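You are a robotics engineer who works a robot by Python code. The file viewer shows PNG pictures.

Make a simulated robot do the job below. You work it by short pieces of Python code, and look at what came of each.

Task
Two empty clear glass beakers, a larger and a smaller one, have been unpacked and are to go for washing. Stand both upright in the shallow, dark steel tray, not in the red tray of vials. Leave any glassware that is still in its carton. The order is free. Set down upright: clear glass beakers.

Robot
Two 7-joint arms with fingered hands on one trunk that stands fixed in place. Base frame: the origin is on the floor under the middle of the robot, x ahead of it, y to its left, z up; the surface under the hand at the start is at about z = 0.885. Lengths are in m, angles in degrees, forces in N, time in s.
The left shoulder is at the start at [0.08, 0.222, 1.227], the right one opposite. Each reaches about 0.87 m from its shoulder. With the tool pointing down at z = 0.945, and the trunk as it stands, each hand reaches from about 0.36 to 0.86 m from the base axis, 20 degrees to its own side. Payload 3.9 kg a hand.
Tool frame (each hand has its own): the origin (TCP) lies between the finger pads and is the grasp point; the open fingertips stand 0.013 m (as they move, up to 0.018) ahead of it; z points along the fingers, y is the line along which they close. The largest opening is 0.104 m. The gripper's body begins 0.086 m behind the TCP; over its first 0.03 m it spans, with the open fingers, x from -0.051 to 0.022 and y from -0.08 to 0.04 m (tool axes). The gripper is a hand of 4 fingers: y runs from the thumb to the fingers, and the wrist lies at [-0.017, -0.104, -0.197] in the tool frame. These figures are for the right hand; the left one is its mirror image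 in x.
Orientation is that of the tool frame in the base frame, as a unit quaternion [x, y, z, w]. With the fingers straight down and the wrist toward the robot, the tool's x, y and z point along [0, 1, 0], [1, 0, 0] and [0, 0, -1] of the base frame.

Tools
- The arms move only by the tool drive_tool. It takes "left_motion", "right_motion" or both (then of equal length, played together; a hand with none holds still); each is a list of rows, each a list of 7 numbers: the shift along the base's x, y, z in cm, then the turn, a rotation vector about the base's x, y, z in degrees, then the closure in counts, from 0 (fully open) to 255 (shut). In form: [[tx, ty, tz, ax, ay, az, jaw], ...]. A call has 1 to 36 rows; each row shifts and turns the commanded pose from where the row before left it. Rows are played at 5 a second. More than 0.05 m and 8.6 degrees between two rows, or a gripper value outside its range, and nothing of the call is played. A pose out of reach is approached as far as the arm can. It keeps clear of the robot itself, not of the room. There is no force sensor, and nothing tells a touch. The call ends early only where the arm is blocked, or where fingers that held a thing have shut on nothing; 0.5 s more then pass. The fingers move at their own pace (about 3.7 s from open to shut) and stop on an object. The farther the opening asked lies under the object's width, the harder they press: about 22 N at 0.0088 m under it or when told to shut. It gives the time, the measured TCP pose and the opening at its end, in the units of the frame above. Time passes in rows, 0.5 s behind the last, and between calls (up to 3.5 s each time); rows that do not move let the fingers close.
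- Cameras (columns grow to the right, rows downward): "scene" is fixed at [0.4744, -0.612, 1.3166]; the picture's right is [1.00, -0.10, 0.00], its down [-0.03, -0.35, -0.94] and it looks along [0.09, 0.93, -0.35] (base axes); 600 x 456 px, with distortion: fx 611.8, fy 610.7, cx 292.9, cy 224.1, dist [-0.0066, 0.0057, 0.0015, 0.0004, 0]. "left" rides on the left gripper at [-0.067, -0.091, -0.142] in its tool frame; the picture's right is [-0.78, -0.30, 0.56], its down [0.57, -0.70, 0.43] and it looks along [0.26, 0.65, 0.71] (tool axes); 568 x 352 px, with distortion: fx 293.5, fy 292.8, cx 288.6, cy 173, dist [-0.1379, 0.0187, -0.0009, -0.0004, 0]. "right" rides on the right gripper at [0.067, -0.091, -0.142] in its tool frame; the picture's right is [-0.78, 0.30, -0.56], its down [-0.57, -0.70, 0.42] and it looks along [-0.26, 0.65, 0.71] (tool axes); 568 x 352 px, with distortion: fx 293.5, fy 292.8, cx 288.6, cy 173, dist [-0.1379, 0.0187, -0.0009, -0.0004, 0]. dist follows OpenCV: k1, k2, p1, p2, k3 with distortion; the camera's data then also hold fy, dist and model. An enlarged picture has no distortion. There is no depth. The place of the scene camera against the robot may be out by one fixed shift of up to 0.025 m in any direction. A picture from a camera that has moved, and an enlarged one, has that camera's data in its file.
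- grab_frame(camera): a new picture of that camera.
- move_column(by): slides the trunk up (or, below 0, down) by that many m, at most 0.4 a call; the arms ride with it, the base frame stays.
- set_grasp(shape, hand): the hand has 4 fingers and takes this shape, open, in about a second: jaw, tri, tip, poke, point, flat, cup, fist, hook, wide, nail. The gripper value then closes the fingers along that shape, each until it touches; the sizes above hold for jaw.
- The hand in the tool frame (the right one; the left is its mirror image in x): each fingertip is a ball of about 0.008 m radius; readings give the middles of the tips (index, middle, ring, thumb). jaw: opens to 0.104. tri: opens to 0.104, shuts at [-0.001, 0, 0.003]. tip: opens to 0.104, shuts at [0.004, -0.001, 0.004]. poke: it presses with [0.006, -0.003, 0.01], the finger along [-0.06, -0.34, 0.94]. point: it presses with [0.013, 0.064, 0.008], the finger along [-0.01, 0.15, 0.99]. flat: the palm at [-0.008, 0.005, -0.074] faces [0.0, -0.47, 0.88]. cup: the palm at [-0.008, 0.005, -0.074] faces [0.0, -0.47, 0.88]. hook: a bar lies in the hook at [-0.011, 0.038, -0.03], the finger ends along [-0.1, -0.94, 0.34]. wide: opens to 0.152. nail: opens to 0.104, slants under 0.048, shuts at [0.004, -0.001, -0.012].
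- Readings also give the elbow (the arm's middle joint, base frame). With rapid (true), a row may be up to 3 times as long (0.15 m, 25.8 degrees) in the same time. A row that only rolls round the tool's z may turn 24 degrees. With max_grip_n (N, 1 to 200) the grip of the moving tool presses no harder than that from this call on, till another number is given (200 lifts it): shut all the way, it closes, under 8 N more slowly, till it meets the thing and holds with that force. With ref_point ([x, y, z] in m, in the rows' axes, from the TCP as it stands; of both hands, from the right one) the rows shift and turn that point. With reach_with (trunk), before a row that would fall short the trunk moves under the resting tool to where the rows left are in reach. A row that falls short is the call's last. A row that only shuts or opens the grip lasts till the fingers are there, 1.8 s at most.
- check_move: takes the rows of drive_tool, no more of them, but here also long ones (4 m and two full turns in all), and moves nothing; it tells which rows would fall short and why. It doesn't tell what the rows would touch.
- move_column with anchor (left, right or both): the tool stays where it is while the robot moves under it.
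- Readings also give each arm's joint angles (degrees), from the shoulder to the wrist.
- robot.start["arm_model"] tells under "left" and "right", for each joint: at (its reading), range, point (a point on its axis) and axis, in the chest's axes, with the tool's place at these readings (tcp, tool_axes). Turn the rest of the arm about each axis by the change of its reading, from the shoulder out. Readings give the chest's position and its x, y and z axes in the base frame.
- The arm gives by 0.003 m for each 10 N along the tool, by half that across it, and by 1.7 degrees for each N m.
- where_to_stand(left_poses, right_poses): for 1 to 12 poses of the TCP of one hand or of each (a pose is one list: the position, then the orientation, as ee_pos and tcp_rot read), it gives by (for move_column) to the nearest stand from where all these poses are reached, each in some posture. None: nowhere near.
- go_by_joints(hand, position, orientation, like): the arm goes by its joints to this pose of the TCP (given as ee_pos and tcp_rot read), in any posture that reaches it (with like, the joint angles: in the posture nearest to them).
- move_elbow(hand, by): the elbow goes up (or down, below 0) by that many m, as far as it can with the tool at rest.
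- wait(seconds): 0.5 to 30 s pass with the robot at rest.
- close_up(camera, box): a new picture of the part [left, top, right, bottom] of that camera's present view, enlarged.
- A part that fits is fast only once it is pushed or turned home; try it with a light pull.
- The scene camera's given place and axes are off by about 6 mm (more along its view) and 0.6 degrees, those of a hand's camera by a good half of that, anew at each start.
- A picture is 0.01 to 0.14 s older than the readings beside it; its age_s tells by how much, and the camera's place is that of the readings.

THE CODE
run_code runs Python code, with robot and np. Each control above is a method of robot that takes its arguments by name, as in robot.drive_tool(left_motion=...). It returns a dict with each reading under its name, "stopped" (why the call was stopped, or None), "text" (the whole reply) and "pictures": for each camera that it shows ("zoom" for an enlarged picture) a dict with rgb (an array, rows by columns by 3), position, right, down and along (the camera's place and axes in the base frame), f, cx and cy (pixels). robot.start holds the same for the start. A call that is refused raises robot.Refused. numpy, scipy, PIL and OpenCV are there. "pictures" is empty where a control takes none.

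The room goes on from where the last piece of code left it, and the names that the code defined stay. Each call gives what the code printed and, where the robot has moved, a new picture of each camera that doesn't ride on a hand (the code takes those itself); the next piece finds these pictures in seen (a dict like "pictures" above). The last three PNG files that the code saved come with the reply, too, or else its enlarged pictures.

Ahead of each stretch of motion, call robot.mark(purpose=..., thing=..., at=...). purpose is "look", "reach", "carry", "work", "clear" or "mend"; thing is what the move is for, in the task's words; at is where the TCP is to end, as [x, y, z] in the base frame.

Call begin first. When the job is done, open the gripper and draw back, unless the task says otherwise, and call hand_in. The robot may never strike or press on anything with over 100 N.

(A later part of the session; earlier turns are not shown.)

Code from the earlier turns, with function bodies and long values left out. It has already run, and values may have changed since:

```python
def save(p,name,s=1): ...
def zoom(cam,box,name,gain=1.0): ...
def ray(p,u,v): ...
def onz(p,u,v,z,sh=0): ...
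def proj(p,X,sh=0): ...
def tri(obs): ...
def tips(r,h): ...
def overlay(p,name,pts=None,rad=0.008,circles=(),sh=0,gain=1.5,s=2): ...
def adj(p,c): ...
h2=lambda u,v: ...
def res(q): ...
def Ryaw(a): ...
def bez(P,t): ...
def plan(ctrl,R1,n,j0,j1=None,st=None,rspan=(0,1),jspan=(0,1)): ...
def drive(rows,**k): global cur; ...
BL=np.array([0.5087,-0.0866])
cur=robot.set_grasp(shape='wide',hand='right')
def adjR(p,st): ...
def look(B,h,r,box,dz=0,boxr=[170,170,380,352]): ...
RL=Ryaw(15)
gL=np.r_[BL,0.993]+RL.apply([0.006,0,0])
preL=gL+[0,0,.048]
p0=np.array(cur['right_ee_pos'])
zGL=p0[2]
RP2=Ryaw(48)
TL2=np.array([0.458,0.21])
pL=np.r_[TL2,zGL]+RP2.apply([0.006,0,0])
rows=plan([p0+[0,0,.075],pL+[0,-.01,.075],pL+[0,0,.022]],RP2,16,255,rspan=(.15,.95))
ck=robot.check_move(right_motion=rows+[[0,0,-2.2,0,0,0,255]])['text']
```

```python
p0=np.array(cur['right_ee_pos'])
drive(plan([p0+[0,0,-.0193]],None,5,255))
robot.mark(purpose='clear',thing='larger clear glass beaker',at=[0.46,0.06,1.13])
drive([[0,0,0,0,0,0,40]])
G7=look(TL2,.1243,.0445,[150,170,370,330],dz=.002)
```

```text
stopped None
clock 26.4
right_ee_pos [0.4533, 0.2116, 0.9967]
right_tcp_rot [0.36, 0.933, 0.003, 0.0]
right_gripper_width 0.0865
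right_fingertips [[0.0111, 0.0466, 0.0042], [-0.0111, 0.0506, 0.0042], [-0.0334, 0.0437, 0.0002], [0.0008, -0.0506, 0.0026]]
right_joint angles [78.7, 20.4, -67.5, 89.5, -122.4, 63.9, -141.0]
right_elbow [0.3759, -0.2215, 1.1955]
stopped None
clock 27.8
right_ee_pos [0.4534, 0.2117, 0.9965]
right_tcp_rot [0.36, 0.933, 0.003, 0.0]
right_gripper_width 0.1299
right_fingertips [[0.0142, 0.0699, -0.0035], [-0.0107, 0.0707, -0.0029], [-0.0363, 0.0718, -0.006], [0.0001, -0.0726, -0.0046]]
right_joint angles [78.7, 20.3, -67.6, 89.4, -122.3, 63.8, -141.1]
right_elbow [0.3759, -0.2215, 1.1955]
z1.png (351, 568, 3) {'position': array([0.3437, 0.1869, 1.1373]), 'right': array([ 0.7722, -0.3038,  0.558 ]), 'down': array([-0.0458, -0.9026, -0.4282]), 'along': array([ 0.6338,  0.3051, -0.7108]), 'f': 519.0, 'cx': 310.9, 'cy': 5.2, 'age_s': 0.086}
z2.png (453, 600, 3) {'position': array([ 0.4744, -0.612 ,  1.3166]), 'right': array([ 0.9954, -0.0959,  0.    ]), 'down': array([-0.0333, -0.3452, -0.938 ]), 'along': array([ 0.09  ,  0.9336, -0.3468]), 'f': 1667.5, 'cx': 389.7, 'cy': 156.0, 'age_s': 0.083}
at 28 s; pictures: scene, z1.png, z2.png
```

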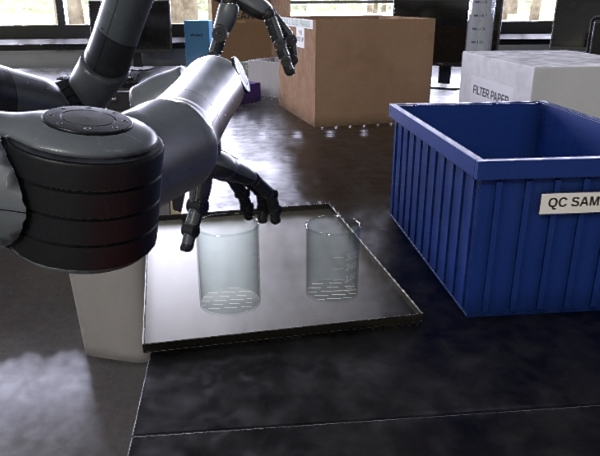

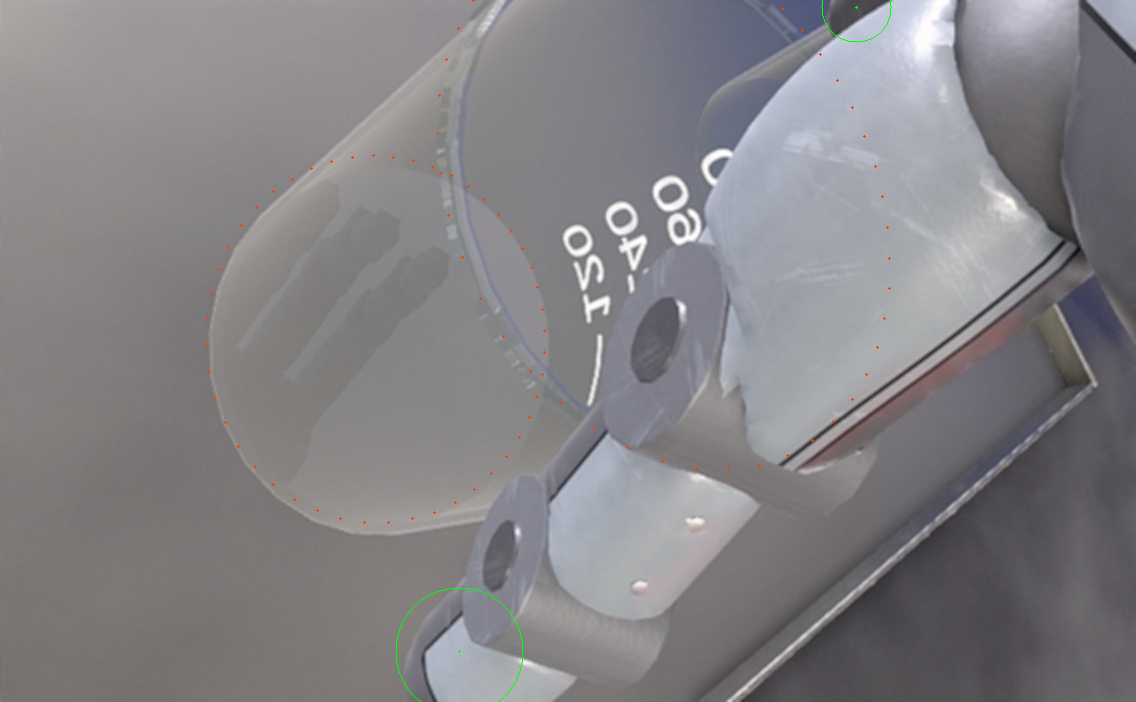

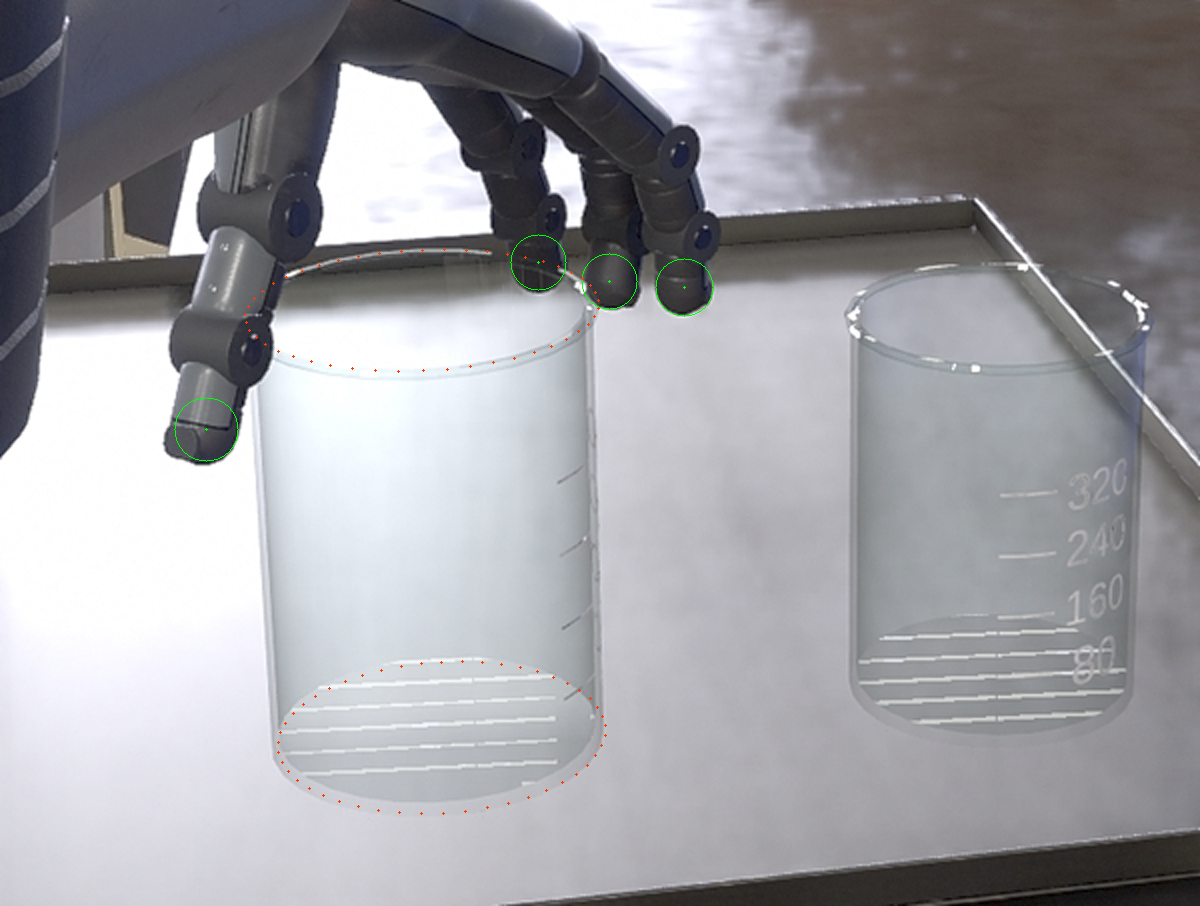

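```python
p0=np.array(cur['right_ee_pos']); end=[0.46,0.06,1.13]
rows=plan([p0+[0,0,.08],p0+[0,-.01,.12],end],None,11,40,20)
ck=robot.check_move(right_motion=rows)['text'];print(ck)
if ck.startswith('every'):
    robot.mark(purpose='clear',thing='larger clear glass beaker',at=end)
    drive(rows)
    zoom('scene',[130,180,440,370],'z1.png')
    save(robot.grab_frame(camera='left')['pictures']['left'],'z2.png',2)
    save(robot.grab_frame(camera='right')['pictures']['right'],'z3.png',2)
```

```text
every row is in reach
right fingertips at the last pose, as now bent (base frame): [[0.497, 0.122, 1.134], [0.516, 0.106, 1.133], [0.535, 0.089, 1.137], [0.412, 0.006, 1.135]]
stopped None
clock 30.3
right_ee_pos [0.4602, 0.062, 1.13]
right_tcp_rot [0.36, 0.933, 0.0, -0.001]
right_gripper_width 0.1406
right_fingertips [[0.0146, 0.0771, -0.0098], [-0.0113, 0.0774, -0.008], [-0.0366, 0.077, -0.0125], [0.0005, -0.0788, -0.0101]]
right_joint angles [75.8, 48.0, -50.5, 108.6, -103.6, 74.3, -152.9]
right_elbow [0.3468, -0.3556, 1.2385]
z1.png (453, 600, 3) {'position': array([ 0.4744, -0.612 ,  1.3166]), 'right': array([ 0.9954, -0.0959,  0.    ]), 'down': array([-0.0333, -0.3452, -0.938 ]), 'along': array([ 0.09  ,  0.9336, -0.3468]), 'f': 1183.3, 'cx': 315.4, 'cy': 128.1, 'age_s': 0.082}
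at 30 s; pictures: scene, z1.png, z2.png, z3.png
```

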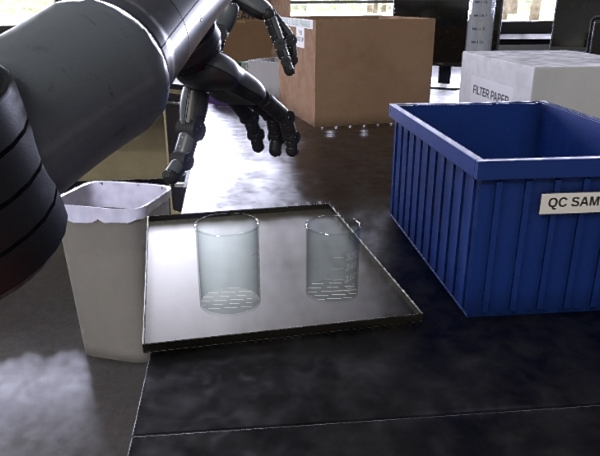

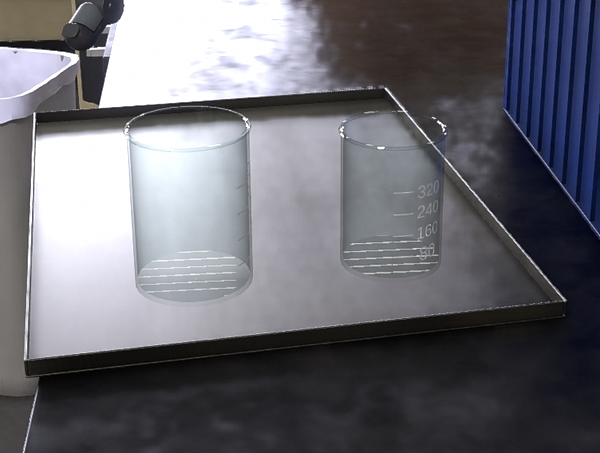

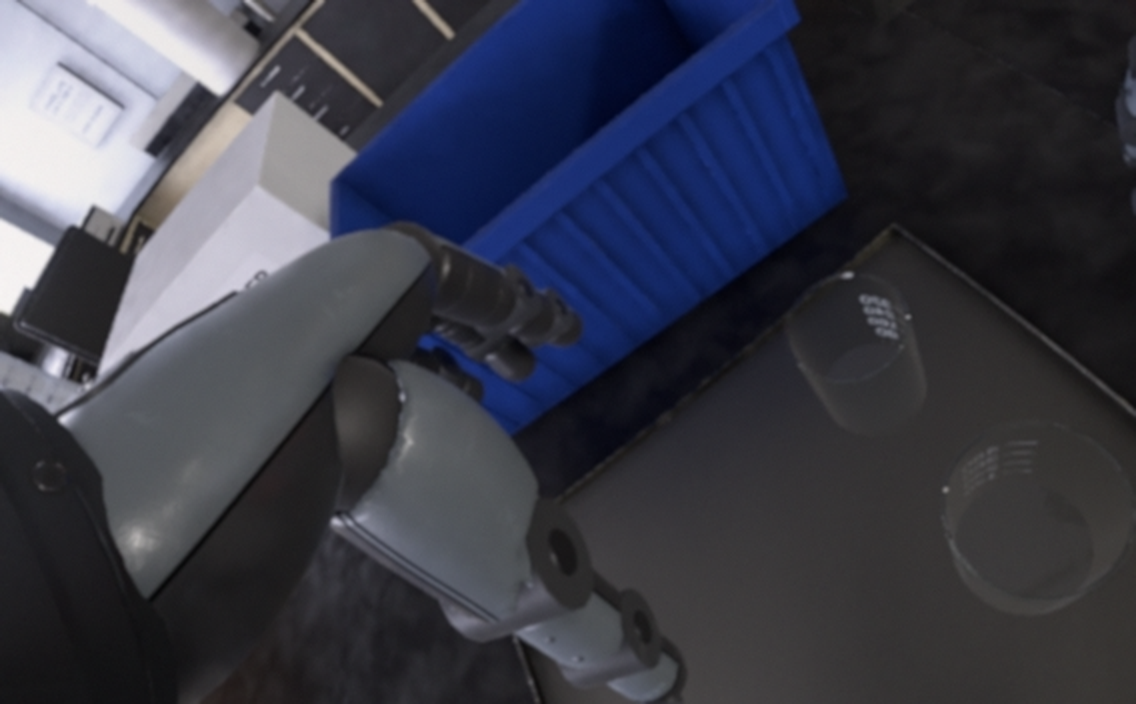

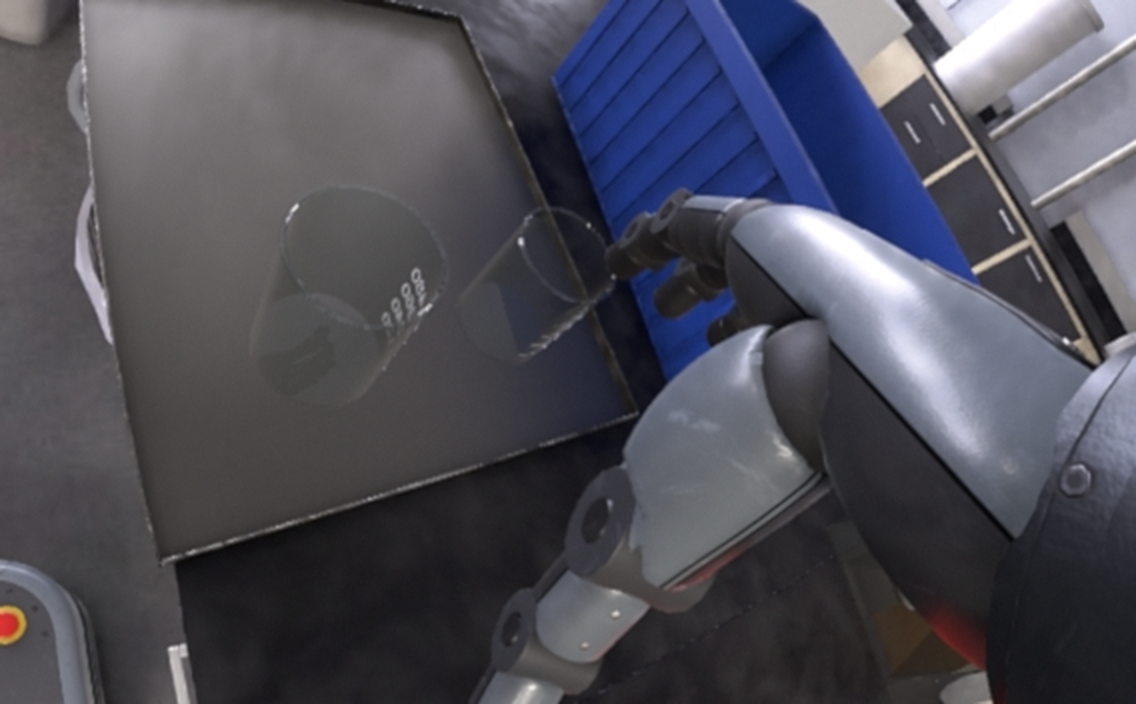

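Request:
hand_in()

```text
Handed in.
```

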